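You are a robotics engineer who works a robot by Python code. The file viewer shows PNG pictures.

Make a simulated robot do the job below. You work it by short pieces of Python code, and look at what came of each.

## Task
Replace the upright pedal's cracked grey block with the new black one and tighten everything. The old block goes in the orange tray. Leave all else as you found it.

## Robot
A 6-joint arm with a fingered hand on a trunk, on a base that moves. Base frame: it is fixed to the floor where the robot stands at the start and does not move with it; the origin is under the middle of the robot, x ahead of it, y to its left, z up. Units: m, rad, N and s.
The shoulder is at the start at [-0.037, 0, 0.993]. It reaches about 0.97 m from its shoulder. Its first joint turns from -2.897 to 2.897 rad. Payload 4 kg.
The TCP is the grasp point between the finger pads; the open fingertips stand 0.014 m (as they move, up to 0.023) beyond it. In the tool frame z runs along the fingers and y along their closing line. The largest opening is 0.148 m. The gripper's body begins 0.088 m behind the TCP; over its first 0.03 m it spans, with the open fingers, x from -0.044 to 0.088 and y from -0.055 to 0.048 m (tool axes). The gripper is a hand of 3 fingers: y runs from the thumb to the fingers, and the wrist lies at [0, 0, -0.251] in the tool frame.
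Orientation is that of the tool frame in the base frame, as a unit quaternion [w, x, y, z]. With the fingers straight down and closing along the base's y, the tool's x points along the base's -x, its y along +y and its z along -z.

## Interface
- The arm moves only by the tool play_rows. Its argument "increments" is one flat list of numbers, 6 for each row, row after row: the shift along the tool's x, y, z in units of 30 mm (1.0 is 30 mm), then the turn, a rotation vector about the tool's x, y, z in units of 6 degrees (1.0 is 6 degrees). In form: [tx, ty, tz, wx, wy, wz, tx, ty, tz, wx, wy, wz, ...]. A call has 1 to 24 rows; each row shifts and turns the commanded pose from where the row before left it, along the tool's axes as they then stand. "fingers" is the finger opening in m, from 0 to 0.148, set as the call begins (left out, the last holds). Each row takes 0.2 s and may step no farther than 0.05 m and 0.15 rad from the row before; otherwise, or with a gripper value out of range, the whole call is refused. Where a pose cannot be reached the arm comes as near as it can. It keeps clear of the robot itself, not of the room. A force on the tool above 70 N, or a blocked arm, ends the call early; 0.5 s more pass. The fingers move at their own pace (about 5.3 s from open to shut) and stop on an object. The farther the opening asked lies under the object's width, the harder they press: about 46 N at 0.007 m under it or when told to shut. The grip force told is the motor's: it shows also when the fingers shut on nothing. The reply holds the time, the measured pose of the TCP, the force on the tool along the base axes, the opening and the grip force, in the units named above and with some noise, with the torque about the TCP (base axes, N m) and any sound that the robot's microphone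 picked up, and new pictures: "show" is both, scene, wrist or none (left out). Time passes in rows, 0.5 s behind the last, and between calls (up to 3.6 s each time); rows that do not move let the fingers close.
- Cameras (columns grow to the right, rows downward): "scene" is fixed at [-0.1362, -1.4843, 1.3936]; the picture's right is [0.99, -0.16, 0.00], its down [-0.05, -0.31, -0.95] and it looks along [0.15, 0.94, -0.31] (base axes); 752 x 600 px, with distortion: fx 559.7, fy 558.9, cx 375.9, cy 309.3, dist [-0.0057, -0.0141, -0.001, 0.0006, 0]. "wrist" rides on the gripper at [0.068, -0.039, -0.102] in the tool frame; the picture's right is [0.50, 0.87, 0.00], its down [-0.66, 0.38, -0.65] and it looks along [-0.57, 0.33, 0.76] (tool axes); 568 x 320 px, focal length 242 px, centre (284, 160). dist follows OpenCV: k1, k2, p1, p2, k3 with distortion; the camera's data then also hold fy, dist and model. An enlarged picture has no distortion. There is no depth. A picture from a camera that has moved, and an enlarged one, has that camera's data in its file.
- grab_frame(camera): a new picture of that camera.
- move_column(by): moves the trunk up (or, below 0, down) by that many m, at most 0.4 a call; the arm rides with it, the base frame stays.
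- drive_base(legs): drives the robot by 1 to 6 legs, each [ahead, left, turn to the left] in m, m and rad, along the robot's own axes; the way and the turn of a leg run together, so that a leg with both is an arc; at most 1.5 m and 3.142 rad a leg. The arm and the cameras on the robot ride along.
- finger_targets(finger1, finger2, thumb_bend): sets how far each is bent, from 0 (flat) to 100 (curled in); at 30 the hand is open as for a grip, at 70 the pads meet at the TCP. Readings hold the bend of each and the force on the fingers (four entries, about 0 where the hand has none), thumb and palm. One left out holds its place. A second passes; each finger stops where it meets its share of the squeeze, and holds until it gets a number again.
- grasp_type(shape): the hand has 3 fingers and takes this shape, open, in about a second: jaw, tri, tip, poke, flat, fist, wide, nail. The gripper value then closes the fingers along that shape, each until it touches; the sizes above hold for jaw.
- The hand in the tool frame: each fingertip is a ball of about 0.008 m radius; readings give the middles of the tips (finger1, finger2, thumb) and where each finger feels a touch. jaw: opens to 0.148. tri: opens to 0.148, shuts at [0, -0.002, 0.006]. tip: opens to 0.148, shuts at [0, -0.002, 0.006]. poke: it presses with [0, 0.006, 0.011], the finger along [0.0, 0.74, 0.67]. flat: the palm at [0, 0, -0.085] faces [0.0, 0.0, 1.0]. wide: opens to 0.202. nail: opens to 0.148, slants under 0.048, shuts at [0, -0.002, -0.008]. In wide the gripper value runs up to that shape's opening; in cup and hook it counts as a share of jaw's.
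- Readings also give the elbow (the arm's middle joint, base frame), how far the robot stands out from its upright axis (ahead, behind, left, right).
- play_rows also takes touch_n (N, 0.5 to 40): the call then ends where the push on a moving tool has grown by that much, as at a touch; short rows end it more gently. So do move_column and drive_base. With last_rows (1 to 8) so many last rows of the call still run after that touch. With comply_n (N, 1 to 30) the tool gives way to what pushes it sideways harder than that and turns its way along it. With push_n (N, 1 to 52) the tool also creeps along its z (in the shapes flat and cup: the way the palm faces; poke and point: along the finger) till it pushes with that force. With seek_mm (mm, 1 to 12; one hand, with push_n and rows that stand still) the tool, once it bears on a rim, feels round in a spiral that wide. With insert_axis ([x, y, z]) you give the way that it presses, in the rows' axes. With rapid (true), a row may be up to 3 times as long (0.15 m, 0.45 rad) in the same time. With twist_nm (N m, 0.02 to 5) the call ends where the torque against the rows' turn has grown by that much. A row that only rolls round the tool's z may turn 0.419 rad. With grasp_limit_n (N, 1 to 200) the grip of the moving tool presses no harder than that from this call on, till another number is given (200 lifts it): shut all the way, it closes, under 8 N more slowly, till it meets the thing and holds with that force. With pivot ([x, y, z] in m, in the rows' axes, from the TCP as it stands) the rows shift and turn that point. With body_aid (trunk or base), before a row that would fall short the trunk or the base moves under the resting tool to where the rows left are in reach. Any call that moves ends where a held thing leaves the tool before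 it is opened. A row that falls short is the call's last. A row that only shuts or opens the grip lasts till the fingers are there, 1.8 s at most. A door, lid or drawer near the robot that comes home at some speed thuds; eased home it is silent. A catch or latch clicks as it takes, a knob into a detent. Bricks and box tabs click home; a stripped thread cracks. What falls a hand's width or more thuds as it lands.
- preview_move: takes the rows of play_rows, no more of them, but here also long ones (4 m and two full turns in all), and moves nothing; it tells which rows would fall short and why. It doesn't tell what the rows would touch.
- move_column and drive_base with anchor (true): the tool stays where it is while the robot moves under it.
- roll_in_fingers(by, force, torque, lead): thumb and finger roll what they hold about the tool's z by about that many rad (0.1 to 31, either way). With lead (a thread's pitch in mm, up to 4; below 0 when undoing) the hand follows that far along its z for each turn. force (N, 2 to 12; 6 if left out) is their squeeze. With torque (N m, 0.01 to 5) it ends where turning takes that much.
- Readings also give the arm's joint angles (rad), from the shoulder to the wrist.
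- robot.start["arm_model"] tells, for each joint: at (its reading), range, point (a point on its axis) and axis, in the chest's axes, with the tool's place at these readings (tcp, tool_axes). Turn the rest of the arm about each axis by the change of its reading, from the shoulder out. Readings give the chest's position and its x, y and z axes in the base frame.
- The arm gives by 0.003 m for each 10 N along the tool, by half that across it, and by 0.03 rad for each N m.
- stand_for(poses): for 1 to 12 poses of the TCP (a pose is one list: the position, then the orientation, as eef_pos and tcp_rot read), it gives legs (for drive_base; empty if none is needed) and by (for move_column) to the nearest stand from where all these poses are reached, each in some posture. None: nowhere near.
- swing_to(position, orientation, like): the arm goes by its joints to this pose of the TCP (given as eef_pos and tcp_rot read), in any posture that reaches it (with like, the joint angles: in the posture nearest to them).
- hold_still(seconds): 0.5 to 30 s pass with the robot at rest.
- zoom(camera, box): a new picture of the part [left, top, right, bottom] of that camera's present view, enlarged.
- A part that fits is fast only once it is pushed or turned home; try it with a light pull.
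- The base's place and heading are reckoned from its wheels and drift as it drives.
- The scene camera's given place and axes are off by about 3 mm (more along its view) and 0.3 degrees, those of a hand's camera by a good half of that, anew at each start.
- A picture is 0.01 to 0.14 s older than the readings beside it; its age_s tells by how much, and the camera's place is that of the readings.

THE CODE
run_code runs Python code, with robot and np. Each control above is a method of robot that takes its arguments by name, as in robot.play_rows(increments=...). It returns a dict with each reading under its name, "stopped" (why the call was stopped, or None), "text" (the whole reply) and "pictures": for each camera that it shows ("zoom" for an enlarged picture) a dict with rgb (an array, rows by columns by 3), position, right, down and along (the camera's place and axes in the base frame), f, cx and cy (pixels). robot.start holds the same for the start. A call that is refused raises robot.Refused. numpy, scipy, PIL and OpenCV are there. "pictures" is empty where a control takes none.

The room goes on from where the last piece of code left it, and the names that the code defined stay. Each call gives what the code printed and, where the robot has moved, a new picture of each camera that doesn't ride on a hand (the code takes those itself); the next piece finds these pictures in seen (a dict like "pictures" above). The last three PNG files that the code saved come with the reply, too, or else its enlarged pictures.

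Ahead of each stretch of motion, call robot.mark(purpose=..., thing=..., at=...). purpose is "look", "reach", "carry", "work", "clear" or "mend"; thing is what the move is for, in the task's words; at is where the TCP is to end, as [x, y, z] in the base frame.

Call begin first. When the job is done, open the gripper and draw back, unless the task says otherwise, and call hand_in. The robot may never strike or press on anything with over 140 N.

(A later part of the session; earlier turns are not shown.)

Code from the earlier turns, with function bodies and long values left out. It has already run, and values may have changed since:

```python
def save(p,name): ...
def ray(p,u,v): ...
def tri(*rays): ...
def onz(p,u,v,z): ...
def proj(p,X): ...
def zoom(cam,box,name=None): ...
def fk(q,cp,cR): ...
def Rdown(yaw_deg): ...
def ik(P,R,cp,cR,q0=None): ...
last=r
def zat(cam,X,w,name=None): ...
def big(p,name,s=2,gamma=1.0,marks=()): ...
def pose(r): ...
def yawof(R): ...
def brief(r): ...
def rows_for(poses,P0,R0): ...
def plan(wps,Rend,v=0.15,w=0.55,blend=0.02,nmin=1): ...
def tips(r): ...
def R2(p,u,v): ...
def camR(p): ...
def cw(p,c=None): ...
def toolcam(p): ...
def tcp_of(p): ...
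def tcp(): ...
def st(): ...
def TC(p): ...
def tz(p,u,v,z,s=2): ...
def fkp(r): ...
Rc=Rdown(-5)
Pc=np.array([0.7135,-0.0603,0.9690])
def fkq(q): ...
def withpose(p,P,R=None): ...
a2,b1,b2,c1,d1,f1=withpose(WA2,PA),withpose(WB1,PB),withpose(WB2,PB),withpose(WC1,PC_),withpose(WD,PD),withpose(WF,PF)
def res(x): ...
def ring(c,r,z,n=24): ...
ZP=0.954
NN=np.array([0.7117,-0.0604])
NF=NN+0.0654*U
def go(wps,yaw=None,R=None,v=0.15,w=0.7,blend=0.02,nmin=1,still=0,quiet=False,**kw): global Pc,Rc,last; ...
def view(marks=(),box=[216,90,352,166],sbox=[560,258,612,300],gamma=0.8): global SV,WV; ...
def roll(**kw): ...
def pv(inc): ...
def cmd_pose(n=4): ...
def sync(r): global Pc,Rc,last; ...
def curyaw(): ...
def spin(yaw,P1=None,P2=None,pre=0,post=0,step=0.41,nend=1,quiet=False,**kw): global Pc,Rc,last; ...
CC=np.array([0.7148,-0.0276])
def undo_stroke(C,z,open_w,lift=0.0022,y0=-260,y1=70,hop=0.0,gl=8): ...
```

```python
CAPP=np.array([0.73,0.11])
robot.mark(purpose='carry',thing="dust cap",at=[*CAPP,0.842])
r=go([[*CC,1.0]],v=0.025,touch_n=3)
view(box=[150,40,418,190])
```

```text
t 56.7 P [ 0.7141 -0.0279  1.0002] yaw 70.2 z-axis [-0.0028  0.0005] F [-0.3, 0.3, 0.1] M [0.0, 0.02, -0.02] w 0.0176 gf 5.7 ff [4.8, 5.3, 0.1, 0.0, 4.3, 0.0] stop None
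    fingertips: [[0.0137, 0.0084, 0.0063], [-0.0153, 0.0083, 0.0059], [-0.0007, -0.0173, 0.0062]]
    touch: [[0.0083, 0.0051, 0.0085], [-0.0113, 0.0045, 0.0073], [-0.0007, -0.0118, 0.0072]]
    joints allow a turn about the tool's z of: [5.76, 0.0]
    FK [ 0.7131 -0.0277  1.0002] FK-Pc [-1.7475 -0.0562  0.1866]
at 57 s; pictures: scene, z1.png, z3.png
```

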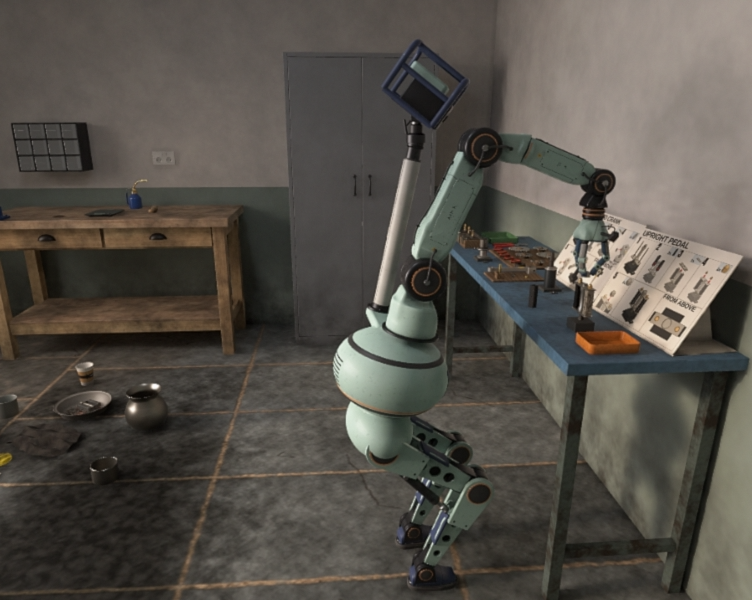

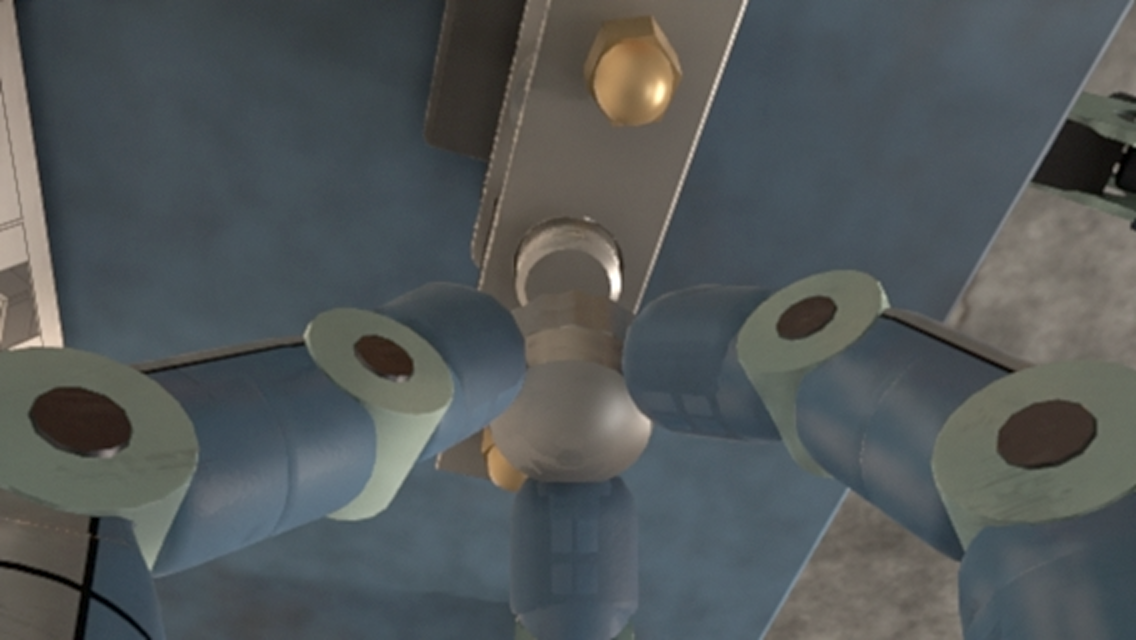

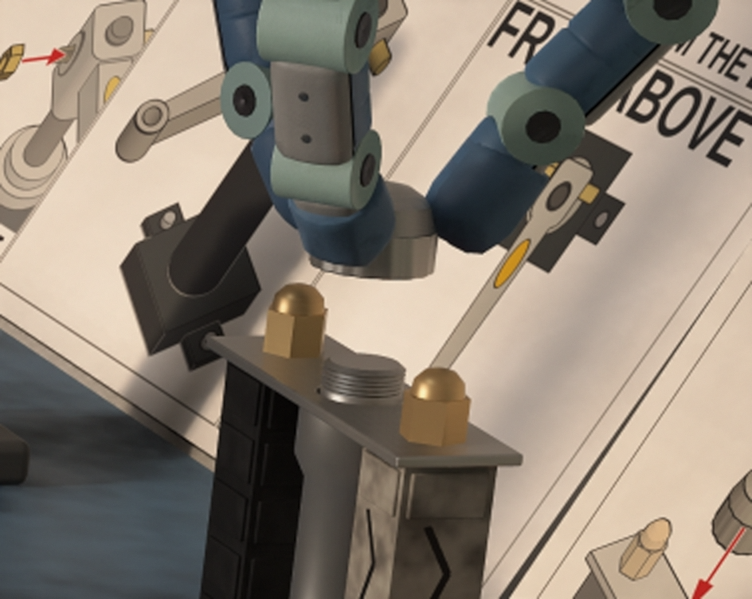

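```python
WCAP=zoom('wrist',[200,80,368,175])
r=go([[0.728,0.105,1.003],[*CAPP,0.853]],yaw=-35,blend=0.06,v=0.13)
if r['grip_width']>0.012:
    r=go([[*CAPP,0.834]],v=0.015,touch_n=1.5)
view(box=[200,80,368,175],sbox=[520,270,600,334])
```

```text
t 60.5 P [0.7285 0.1101 0.8547] yaw -34.7 z-axis [ 0.0019 -0.0006] F [0.5, 0.2, 0.0] M [-0.01, -0.01, -0.01] w 0.0175 gf 6.6 ff [5.7, 5.7, 0.1, 0.0, 5.2, 0.1] stop None
    fingertips: [[0.0137, 0.0084, 0.0063], [-0.0151, 0.0084, 0.0063], [-0.0003, -0.016, 0.0048]]
    touch: [[0.009, 0.0045, 0.0082], [-0.0108, 0.0048, 0.0075], [-0.0003, -0.0112, 0.0071]]
    joints allow a turn about the tool's z of: [3.665, -2.269]
    FK [0.7279 0.1108 0.8545] FK-Pc [-2.0517  0.7636  1.5484]
t 62.7 P [0.73   0.1098 0.8404] yaw -34.7 z-axis [ 0.0019 -0.0006] F [0.6, 0.7, -0.2] M [0.04, 0.01, -0.01] w 0.0185 gf 5.9 ff [5.1, 5.8, 0.0, 0.1, 5.3, 0.0] stop stopped in row 9: the force on the tool changed by as much as was asked; the commanded pose now lies on the row's line, as far along as the tool got
    fingertips: [[0.0145, 0.0067, 0.0059], [-0.0149, 0.0082, 0.0058], [-0.0005, -0.017, 0.0053]]
    touch: [[0.009, 0.0049, 0.0079], [-0.0098, 0.0053, 0.007], [0.0003, -0.0114, 0.0064]]
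    joints allow a turn about the tool's z of: [3.665, -2.269]
    stopped in row 9: the force on the tool changed by as much as was asked; the commanded pose now lies on the row's line, as far along as the tool got
    FK [0.7286 0.1103 0.8399] FK-Pc [-0.8294  0.1527  0.5394]
at 63 s; pictures: scene, z1.png, z3.png
```

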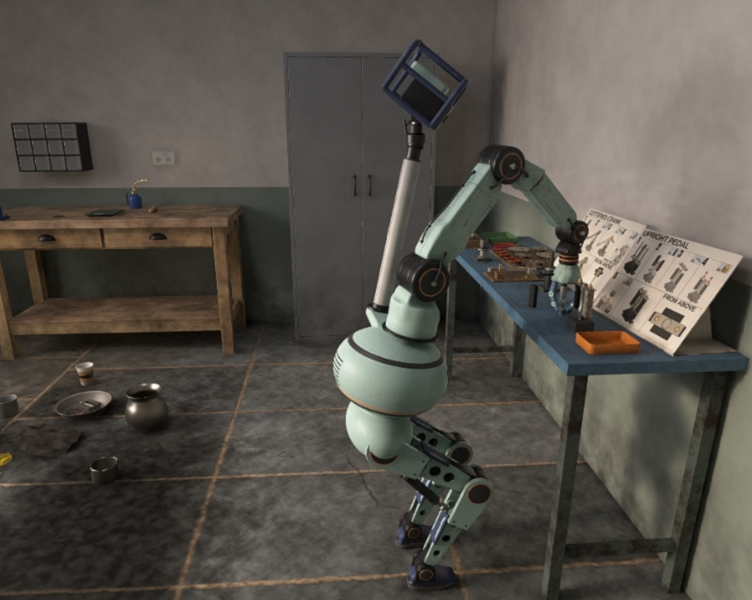

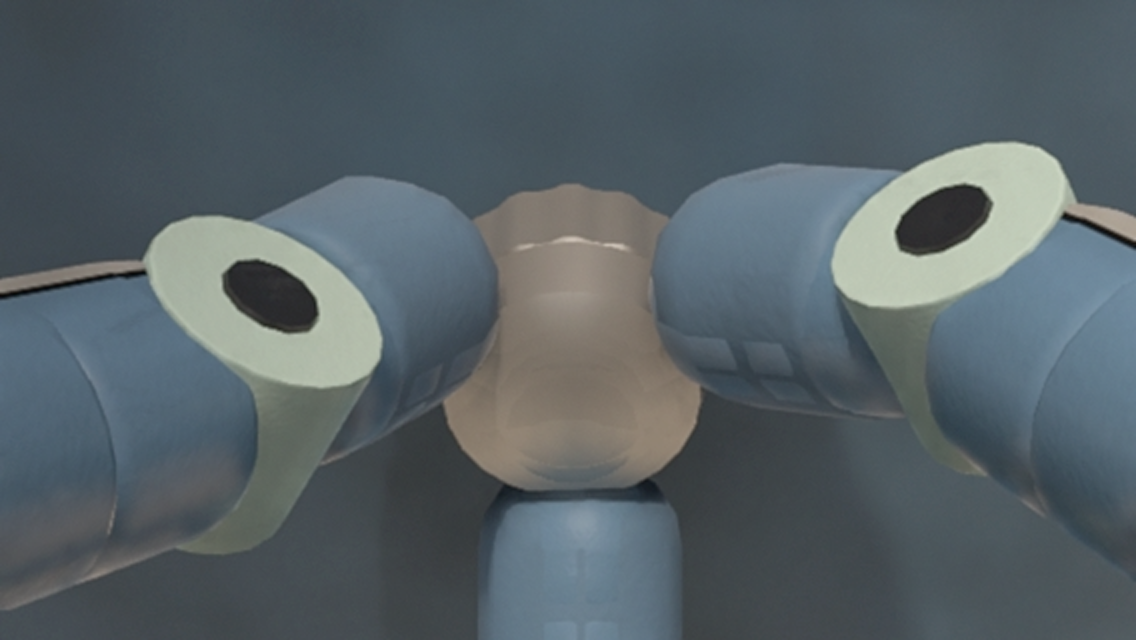

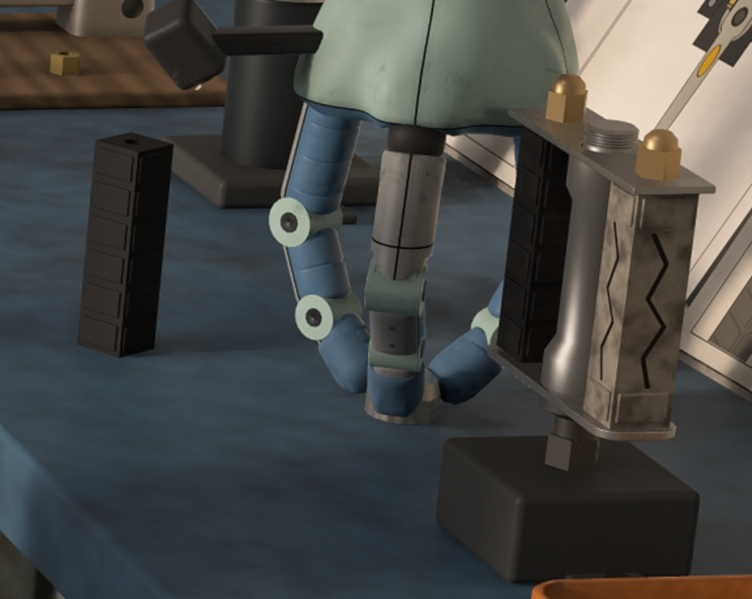

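```python
def go(wps,yaw=None,R=None,v=0.15,w=0.7,blend=0.02,nmin=1,still=0,pre=0,quiet=False,**kw):
    global Pc,Rc,last
    Rend=R if R is not None else Rdown(curyaw() if yaw is None else yaw)
    ps=plan(wps,Rend,v=v,w=w,blend=blend,nmin=nmin)
    inc=[0.0]*6*pre+rows_for(ps,Pc,Rc)+[0.0]*6*min(still,24-len(ps)-pre)
    r=robot.play_rows(increments=inc,**kw);last=r
    if r['stopped'] or 'push_n' in kw or 'comply_n' in kw: sync(r)
    else: Pc,Rc=ps[-1]
    if not quiet: brief(r);print('    FK',fkp(r),'FK-Pc',(fkp(r)-Pc)*1000)
    return r
ZT=0.8205;CAPP=np.array([0.7288,0.1098])
robot.mark(purpose='clear',thing="dust cap",at=[*CAPP,0.875])
go([[Pc[0],Pc[1],0.875]],yaw=-50,pre=2,v=0.08,fingers=0.029,quiet=True)
WCP=cw(withpose(zoom('wrist',[200,50,368,145]),fkp(last)));big(WCP,'z2.png',marks=ring(CAPP,0.0105,ZT+0.014))
robot.mark(purpose='reach',thing="near cap nut",at=[*NN,0.9695])
go([[0.727,0.1,0.997],[*NN,0.997],[*NN,0.984]],yaw=-195,blend=0.05,v=0.15,fingers=0.029,quiet=True)
go([[*NN,0.9693]],yaw=-222,v=0.02,fingers=0.018)
view(marks=ring(NN,0.0052,ZP+0.010,12))
```

```text
t 71.4 P [ 0.7132 -0.0597  0.97  ] yaw 137.9 z-axis [ 0. -0.] F [-0.4, 0.2, 1.1] M [0.03, -0.03, 0.02] w 0.0174 gf 0.0 ff [0.8, 0.0, 0.1, 0.0, 0.0, 0.0] stop None
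    fingertips: [[0.0152, 0.0084, 0.0069], [-0.0143, 0.0093, 0.0059], [0.0001, -0.0176, 0.0062]]
    touch: [[0.0148, 0.0053, 0.0143], -, -]
    joints allow a turn about the tool's z of: [0.873, -5.061]
    FK [ 0.712  -0.0595  0.9693] FK-Pc [ 0.2686  0.9236 -0.0399]
at 71 s; pictures: scene, z2.png, z1.png, z3.png
```

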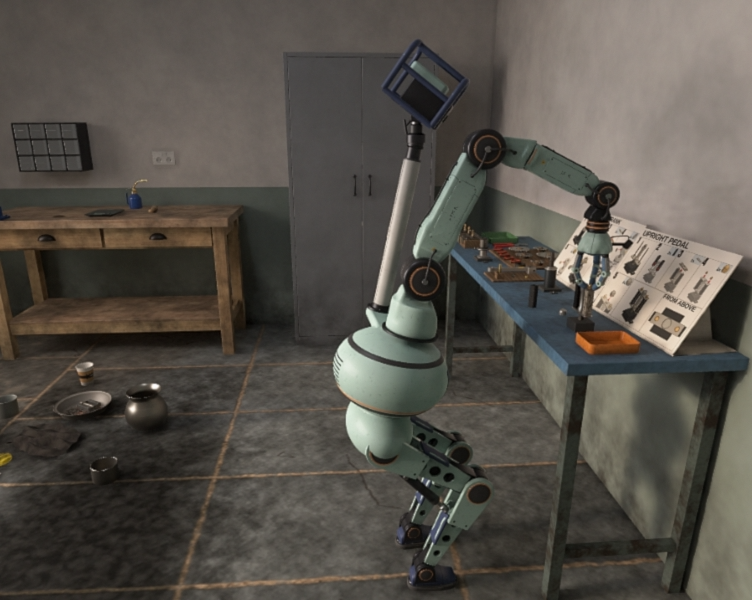

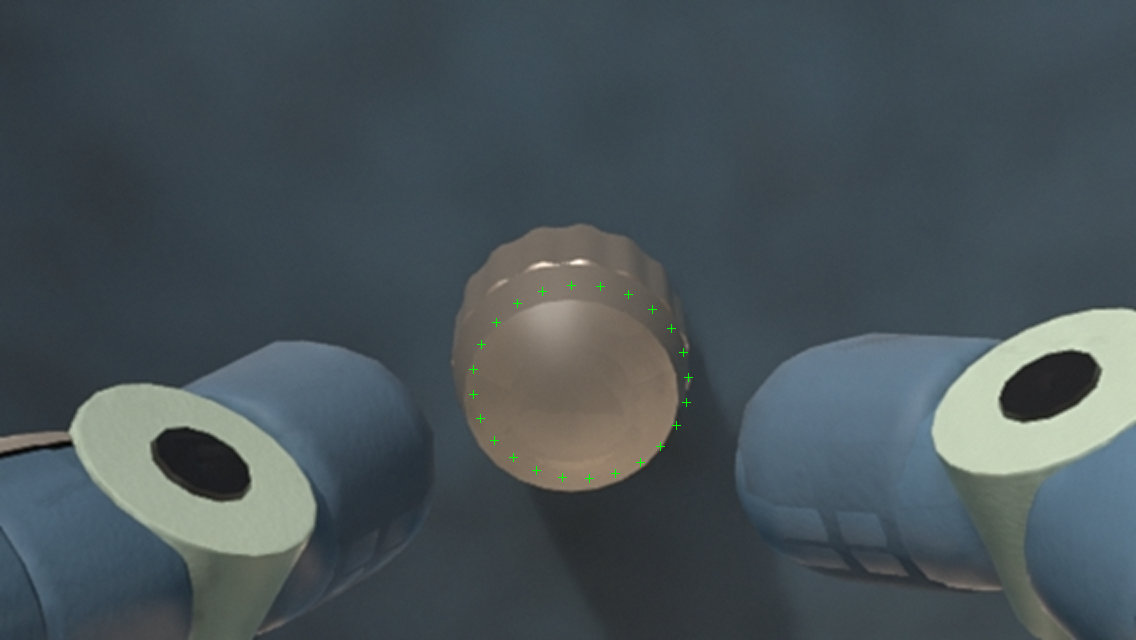

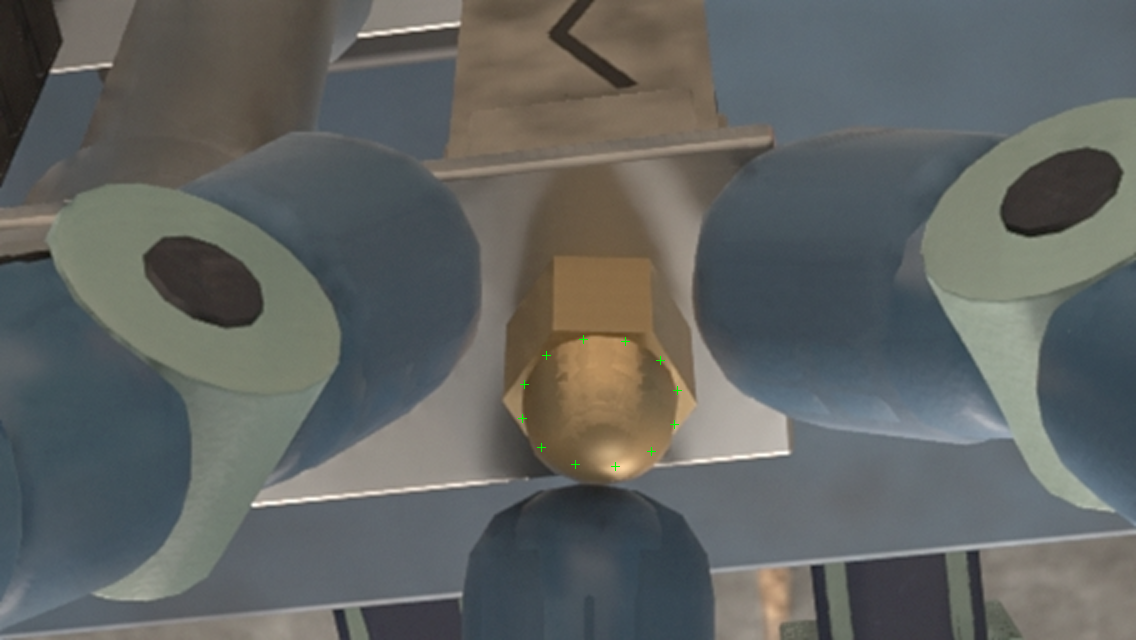

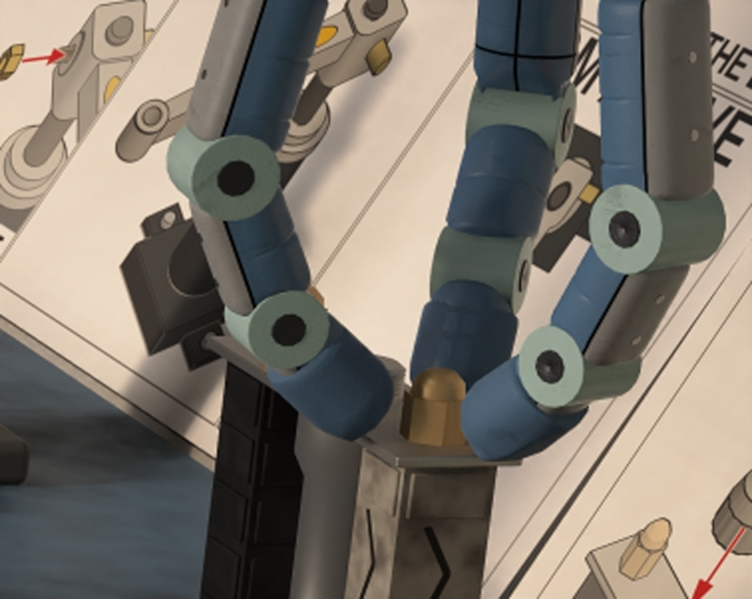

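```python
CAPP2=onz(WCP,571/2,395.5/2,ZT+0.014);print(CAPP2)
robot.mark(purpose='work',thing="near cap nut",at=[*NN,0.972])
NNc=NN+[0,-0.0004]
spin(70,P1=[*NNc,0.9697],P2=[*NNc,0.9703],pre=2,post=0,fingers=0.0,grasp_limit_n=7)
zoom('scene',[560,258,612,300],'z2.png')
r=undo_stroke(NNc,0.9695,0.0175,hop=0.0018,lift=0.0022,y0=-230,y1=70,gl=7)
view(marks=ring(NN,0.0052,ZP+0.0115,12))
```

```text
[0.7295 0.1086 0.8345]
t 75.7 P [ 0.7121 -0.0615  0.9701] yaw 70.0 z-axis [0.001  0.0056] F [3.2, 0.1, 1.3] M [0.01, -0.01, 0.0] w 0.0076 gf 6.9 ff [5.3, 5.4, 0.1, 0.0, 7.8, 0.0] stop None
    fingertips: [[0.0092, 0.0049, 0.0049], [-0.01, 0.005, 0.005], [-0.0002, -0.0108, 0.0058]]
    touch: [[0.0049, 0.002, 0.0053], [-0.0051, 0.0021, 0.0062], [-0.0004, -0.006, 0.0056]]
    joints allow a turn about the tool's z of: [5.934, 0.0]
    FK [ 0.7115 -0.0597  0.9704] FK-Pc [-0.1599  1.0642  0.1499] yaw 70.0
t 84.8 P [ 0.7119 -0.0595  0.9708] yaw 70.2 z-axis [0.0016 0.0012] F [0.6, 0.3, -1.7] M [0.03, -0.03, -0.01] w 0.0078 gf 7.1 ff [5.6, 5.9, 0.0, 0.1, 5.7, 0.0] stop None
    mean force: [1.32, -0.21, -1.89]
    fingertips: [[0.009, 0.006, 0.0055], [-0.0085, 0.0064, 0.0066], [0.0, -0.0111, 0.0059]]
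    touch: [[0.005, 0.0028, 0.0054], [-0.0033, 0.0045, 0.0052], [0.0005, -0.0051, 0.0058]]
    joints allow a turn about the tool's z of: [5.934, 0.0]
    FK [ 0.7113 -0.0604  0.9705] FK-Pc [-0.3763  0.3964 -1.2022] yaw 70.0
at 85 s; pictures: scene, z2.png, z1.png, z3.png
```

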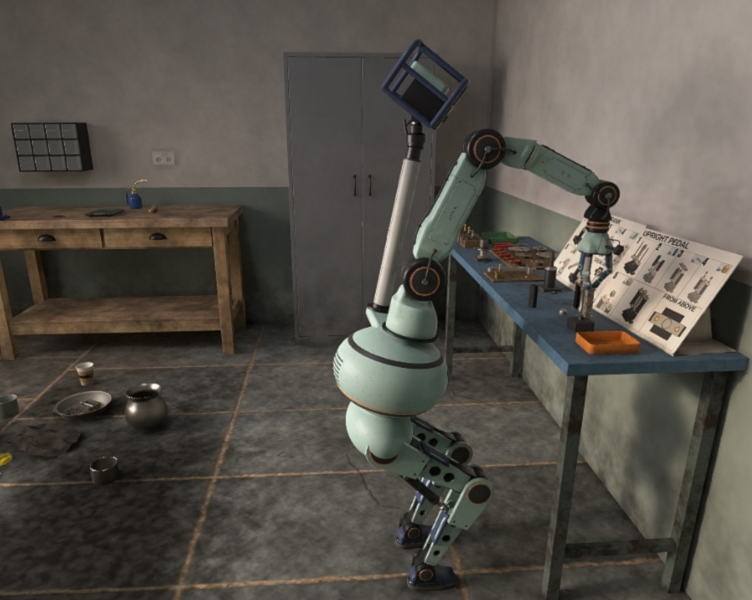

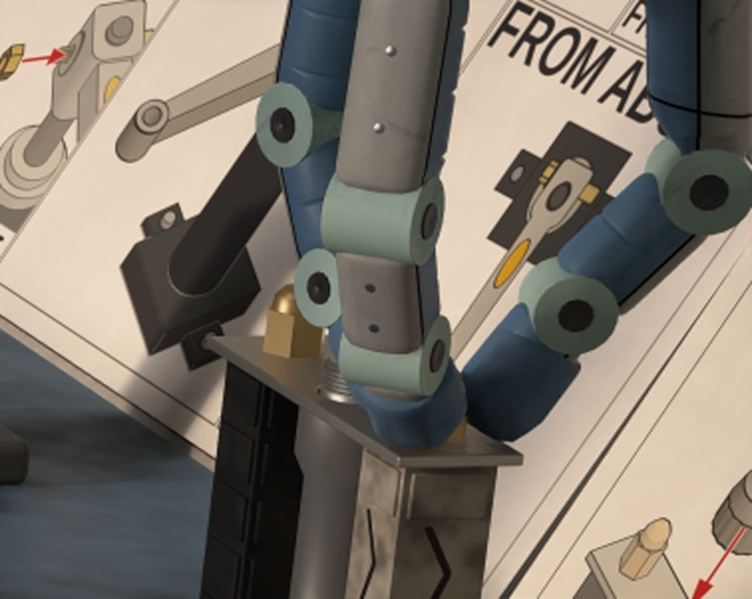

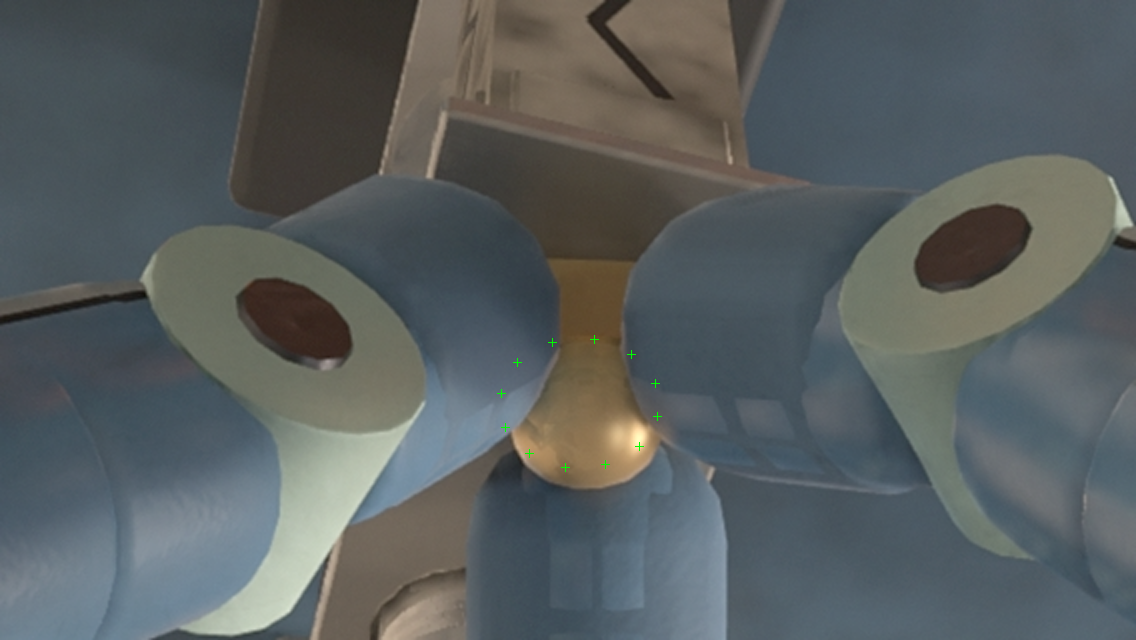

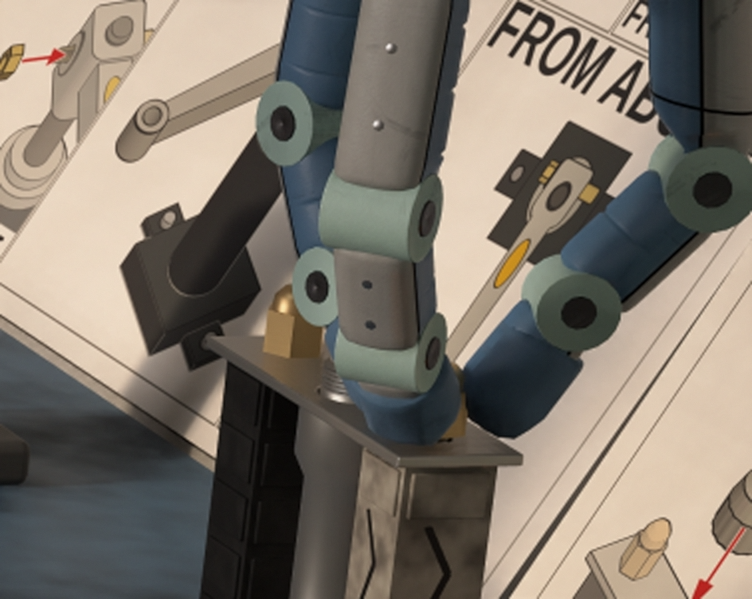

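```python
for z in [0.9697,0.9704]:
    r=undo_stroke(NNc,z,0.0175,hop=0.0018,lift=0.0028,y0=-230,y1=70,gl=7)
    if r['stopped'] or r['mean force'][2]>-1.0: break
view(marks=ring(NN,0.0052,ZP+0.0125,12))
```

```text
t 93.6 P [ 0.7112 -0.0601  0.9708] yaw 70.0 z-axis [-0.0002  0.0072] F [1.5, 1.3, -2.8] M [0.0, -0.06, -0.04] w 0.0099 gf 7.2 ff [4.6, 4.3, 0.1, 0.0, 6.2, 0.1] stop None
    mean force: [1.75, 1.84, -2.38]
    fingertips: [[0.0094, 0.0041, 0.0047], [-0.0111, 0.006, 0.0052], [0.0004, -0.0104, 0.0049]]
    touch: [[0.0056, 0.0014, 0.0043], [-0.0053, 0.0028, 0.0054], [-0.0002, -0.0053, 0.0049]]
    joints allow a turn about the tool's z of: [5.934, 0.0]
    FK [ 0.7117 -0.0609  0.9718] FK-Pc [-0.0048 -0.1281 -0.7243] yaw 70.0
t 102.5 P [ 0.7121 -0.0604  0.9715] yaw 70.2 z-axis [0.0016 0.0012] F [-1.5, 0.5, -5.0] M [-0.03, -0.01, -0.03] w 0.0102 gf 7.5 ff [4.4, 5.3, 0.1, 0.0, 5.2, 0.0] stop None
    mean force: [-1.76, 0.87, -4.5]
    fingertips: [[0.0102, 0.0057, 0.0049], [-0.0097, 0.005, 0.0044], [0.0007, -0.0121, 0.0048]]
    touch: [[0.0047, 0.0018, 0.0053], [-0.0038, 0.0014, 0.0048], [-0.0004, -0.0059, 0.0043]]
    joints allow a turn about the tool's z of: [5.934, 0.0]
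    FK [ 0.7116 -0.0603  0.9721] FK-Pc [-0.1022  0.5116 -1.0883] yaw 70.0
at 103 s; pictures: scene, z1.png, z3.png
```

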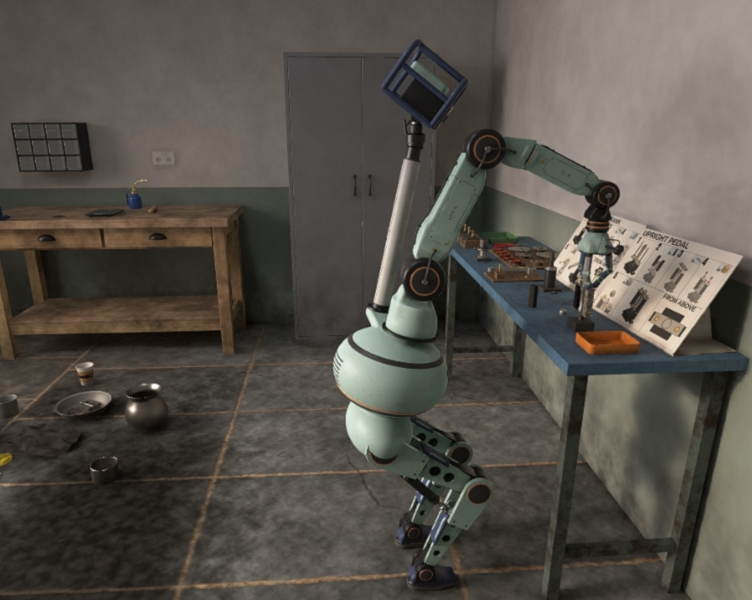

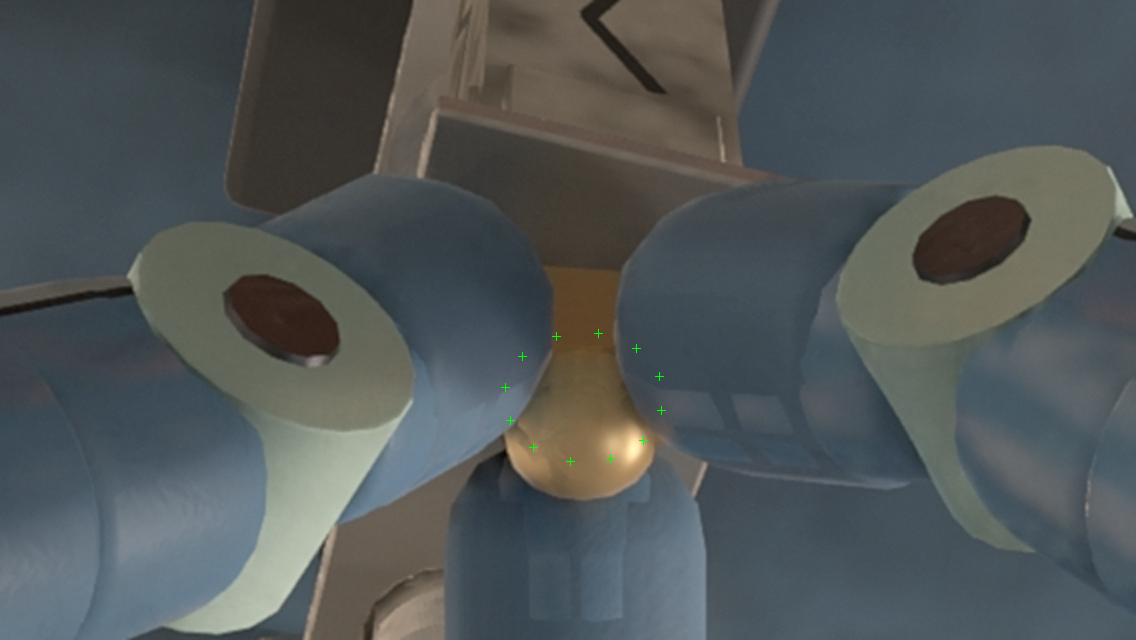

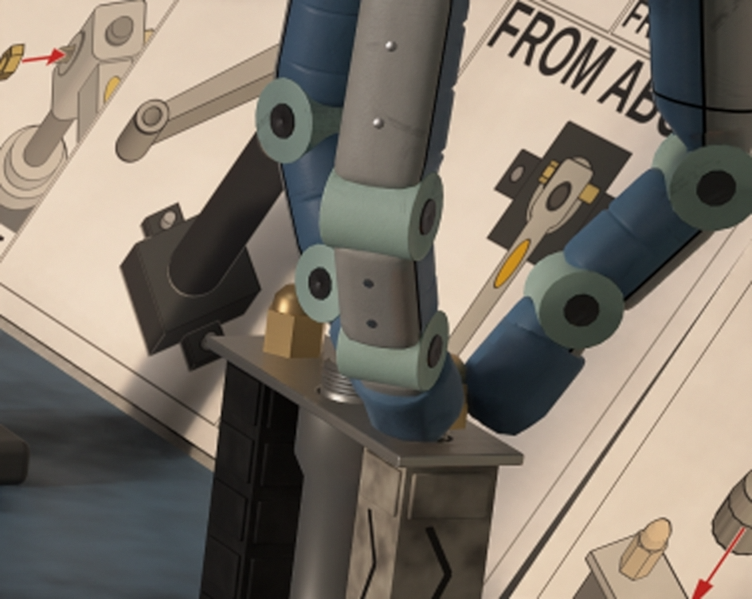

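```python
for z in [0.9714,0.9722]:
    r=undo_stroke(NNc,z,0.0175,hop=0.001,lift=0.0028,y0=-230,y1=70,gl=7)
    if r['stopped'] or r['mean force'][2]>-1.2: break
view(marks=ring(NN,0.0052,ZP+0.0145,12))
```

```text
t 112.0 P [ 0.7116 -0.0605  0.9736] yaw 69.8 z-axis [-0.0016 -0.0011] F [-1.0, 0.3, -0.4] M [0.0, 0.02, -0.01] w 0.0091 gf 6.9 ff [6.4, 5.9, 0.0, 0.1, 5.4, 0.0] stop None
    mean force: [0.06, 0.35, -0.02]
    fingertips: [[0.0084, 0.0061, 0.0062], [-0.0086, 0.0073, 0.005], [0.0006, -0.0114, 0.0052]]
    touch: [[0.0042, 0.0026, 0.0059], [-0.0042, 0.0037, 0.0054], [-0.0002, -0.0061, 0.0044]]
    joints allow a turn about the tool's z of: [5.934, 0.0]
    FK [ 0.7117 -0.0605  0.9741] FK-Pc [-0.0212  0.3    -0.0684] yaw 70.0
at 112 s; pictures: scene, z1.png, z3.png
```

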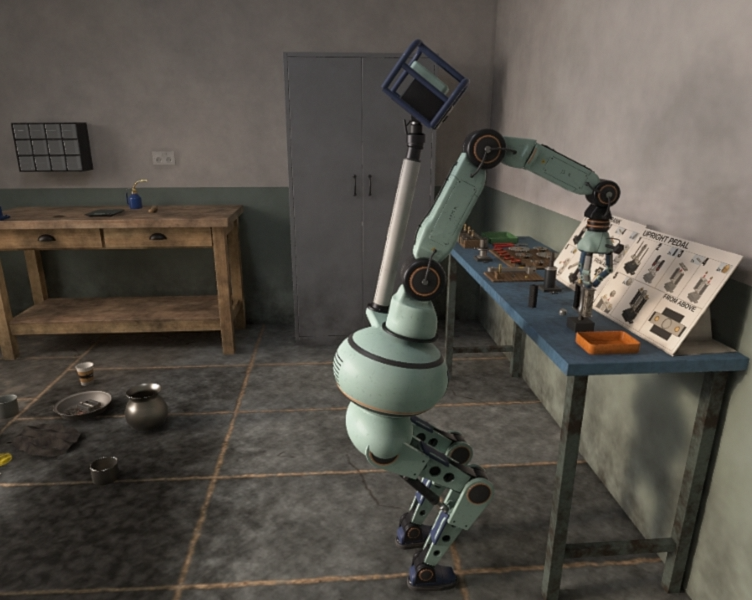

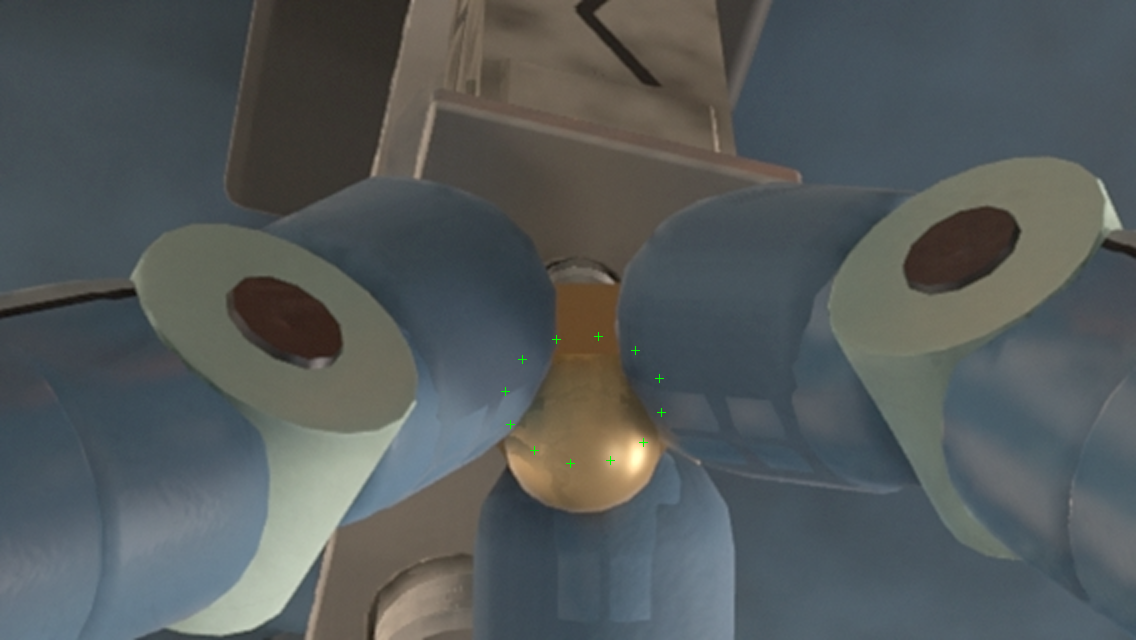

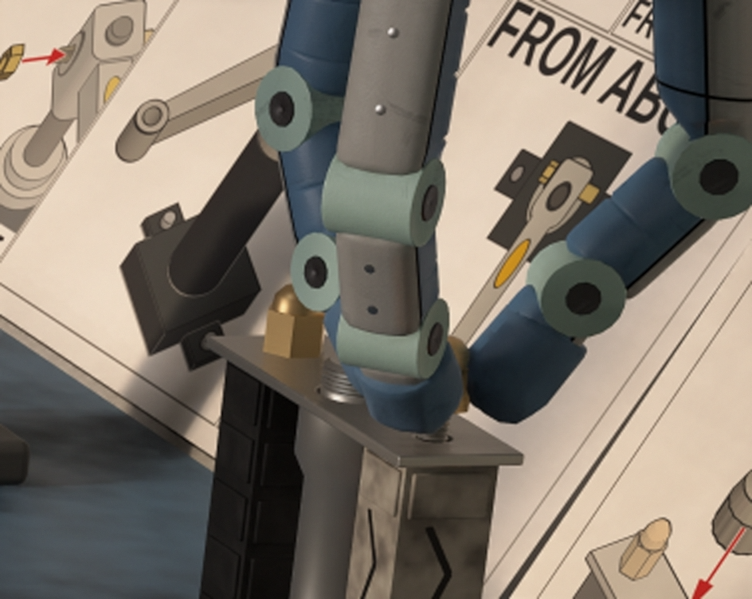

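```python
N1P=np.array([0.65,0.065]);N2P=np.array([0.655,0.11])
robot.mark(purpose='carry',thing="near cap nut",at=[*N1P,0.835])
r=go([[*NNc,0.992]],v=0.025,touch_n=3)
WR=cw(withpose(zoom('wrist',[216,70,352,146]),fkp(last)));big(WR,'z2.png');SR=zoom('scene',[560,258,612,300],'z4.png')
if not r['stopped']:
    r=go([[0.70,-0.04,1.003],[0.652,0.06,0.995],[*N1P,0.843]],yaw=-35,blend=0.06,v=0.14)
    r=go([[*N1P,0.83]],v=0.012,touch_n=1.5)
    SV=zoom('scene',[515,290,575,338],'z3.png')
```

```text
t 113.4 P [ 0.712  -0.0601  0.9914] yaw 69.6 z-axis [-0.0016 -0.0011] F [1.4, 1.0, 0.0] M [0.0, 0.01, 0.0] w 0.009 gf 7.9 ff [6.0, 5.9, 0.0, 0.1, 4.9, 0.1] stop None
    fingertips: [[0.0079, 0.0063, 0.0049], [-0.0094, 0.0056, 0.0051], [0.0006, -0.0114, 0.0052]]
    touch: [[0.003, 0.0039, 0.0058], [-0.005, 0.0039, 0.0052], [-0.0005, -0.0061, 0.0048]]
    joints allow a turn about the tool's z of: [5.934, 0.0]
    FK [ 0.712  -0.0607  0.9925] FK-Pc [0.2503 0.1025 0.4763]
t 117.3 P [0.6489 0.0661 0.844 ] yaw -35.2 z-axis [0.0006 0.0019] F [-0.1, 0.3, 0.3] M [-0.02, 0.0, 0.0] w 0.009 gf 6.9 ff [6.4, 6.0, 0.0, 0.1, 5.1, 0.0] stop None
    fingertips: [[0.0077, 0.0063, 0.0053], [-0.0103, 0.0065, 0.0038], [0.0006, -0.0114, 0.0052]]
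    touch: [[0.0033, 0.0029, 0.0041], [-0.0054, 0.0035, 0.0042], [0.0005, -0.0062, 0.0054]]
    joints allow a turn about the tool's z of: [3.665, -2.269]
    FK [0.6488 0.0662 0.8438] FK-Pc [-1.2047  1.2134  0.8123]
t 119.2 P [0.6505 0.0662 0.8346] yaw -35.2 z-axis [0.0006 0.0019] F [0.3, 0.8, 0.8] M [-0.02, 0.02, -0.02] w 0.0098 gf 7.0 ff [8.1, 6.3, 0.1, 0.0, 5.8, 0.0] stop stopped in row 7: the force on the tool changed by as much as was asked; the commanded pose now lies on the row's line, as far along as the tool got
    fingertips: [[0.0082, 0.007, 0.006], [-0.0106, 0.0068, 0.0068], [0.0006, -0.0114, 0.0052]]
    touch: [[0.0041, 0.0044, 0.006], [-0.005, 0.0046, 0.0058], [-0.0003, -0.0059, 0.0043]]
    joints allow a turn about the tool's z of: [3.665, -2.269]
    stopped in row 7: the force on the tool changed by as much as was asked; the commanded pose now lies on the row's line, as far along as the tool got
    FK [0.6494 0.0655 0.8346] FK-Pc [-0.7588  0.6088 -0.2575]
at 119 s; pictures: scene, z2.png, z4.png, z3.png
```

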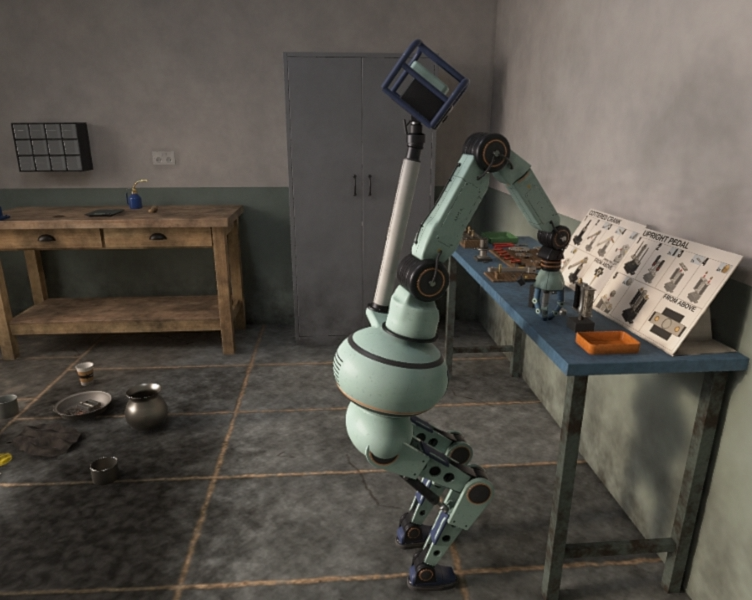

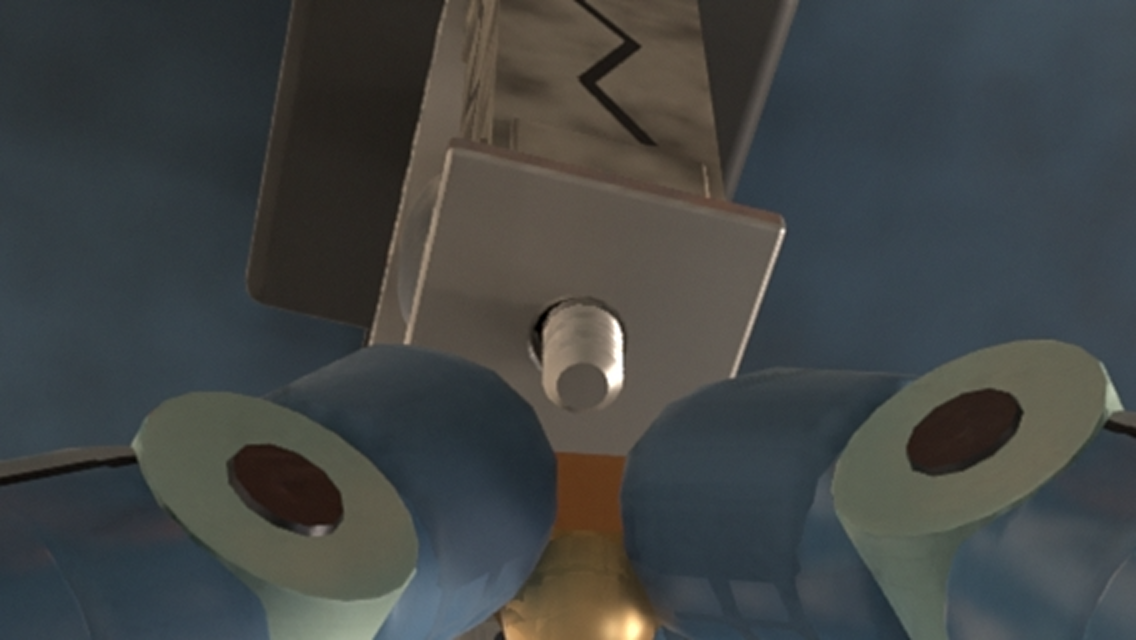

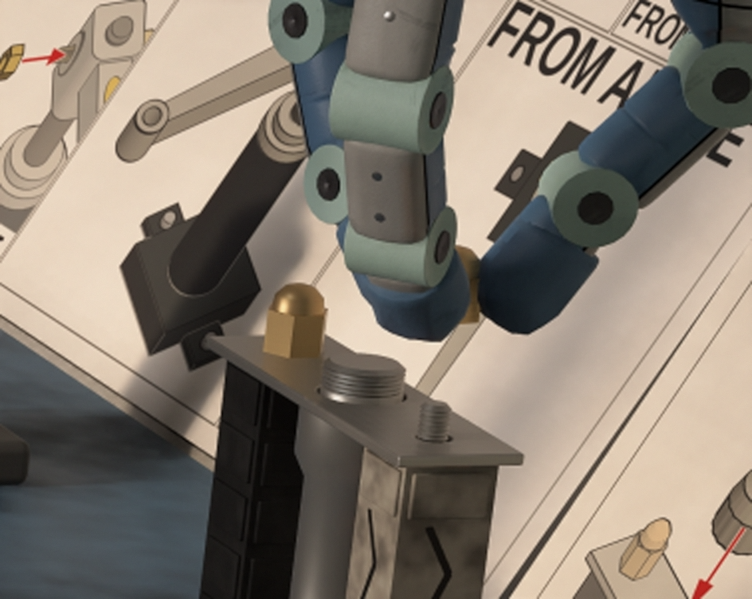

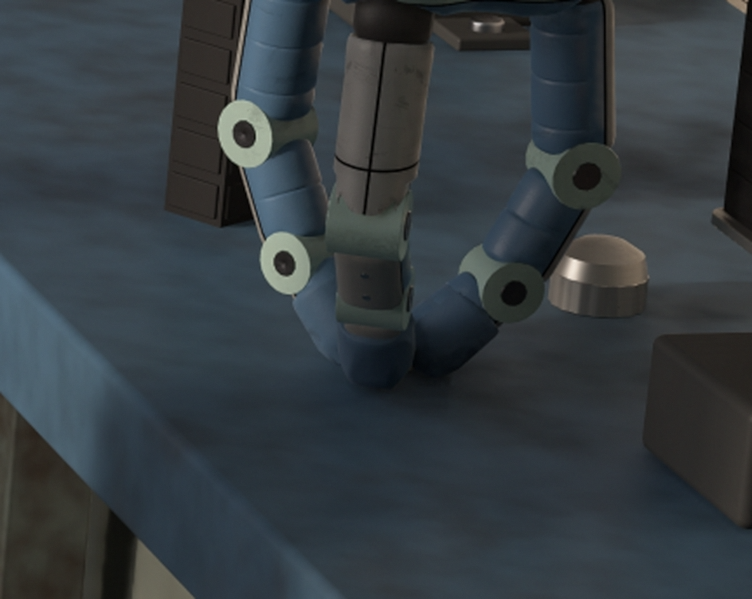

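```python
def faceaz(p,a,b,z):
    A=onz(p,a[0]/2,a[1]/2,z);B=onz(p,b[0]/2,b[1]/2,z);d=B-A;return (np.degrees(np.arctan2(d[1],d[0]))+90),np.linalg.norm(d)
az,L=faceaz(cw(b1),(902,286),(892,352),ZP);print(az,L,faceaz(cw(b1),(902,286),(963,257),ZP))
yf=(az+90)%60-240;print(yf)
if yf>-205: yf-=60
robot.mark(purpose='clear',thing="near cap nut",at=[*N1P,0.865])
go([[Pc[0],Pc[1],0.865]],yaw=-45,pre=2,v=0.07,fingers=0.021,quiet=True)
WN1=cw(withpose(zoom('wrist',[216,60,352,136]),fkp(last)));big(WN1,'z2.png',marks=ring(N1P,0.0052,ZT+0.010,12))
robot.mark(purpose='reach',thing="far cap nut",at=[*NF,0.9695])
go([[0.652,0.063,0.997],[*NF,0.997],[*NF,0.984]],yaw=-195,blend=0.05,v=0.15,quiet=True)
go([[*NF,0.9696]],yaw=yf,v=0.02,fingers=0.018)
view(marks=ring(NF,0.0052,ZP+0.010,12))
```

```text
84.60926309059587 0.006119699188418853 (np.float64(204.62294849668746), np.float64(0.005288485095485625))
-185.39073690940413
t 128.6 P [0.7177 0.0045 0.969 ] yaw 114.7 z-axis [-0.0028 -0.0006] F [0.0, 1.0, 0.0] M [0.01, -0.02, -0.01] w 0.0184 gf 0.0 ff [0.0, 0.0, 0.0, 0.1, 0.1, 0.0] stop None
    fingertips: [[0.0152, 0.009, 0.0063], [-0.0143, 0.008, 0.0058], [-0.0001, -0.0166, 0.0056]]
    joints allow a turn about the tool's z of: [0.175, -5.585]
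    FK [0.7168 0.0052 0.9696] FK-Pc [-0.705   0.5001  0.0427]
at 129 s; pictures: scene, z2.png, z1.png, z3.png
```

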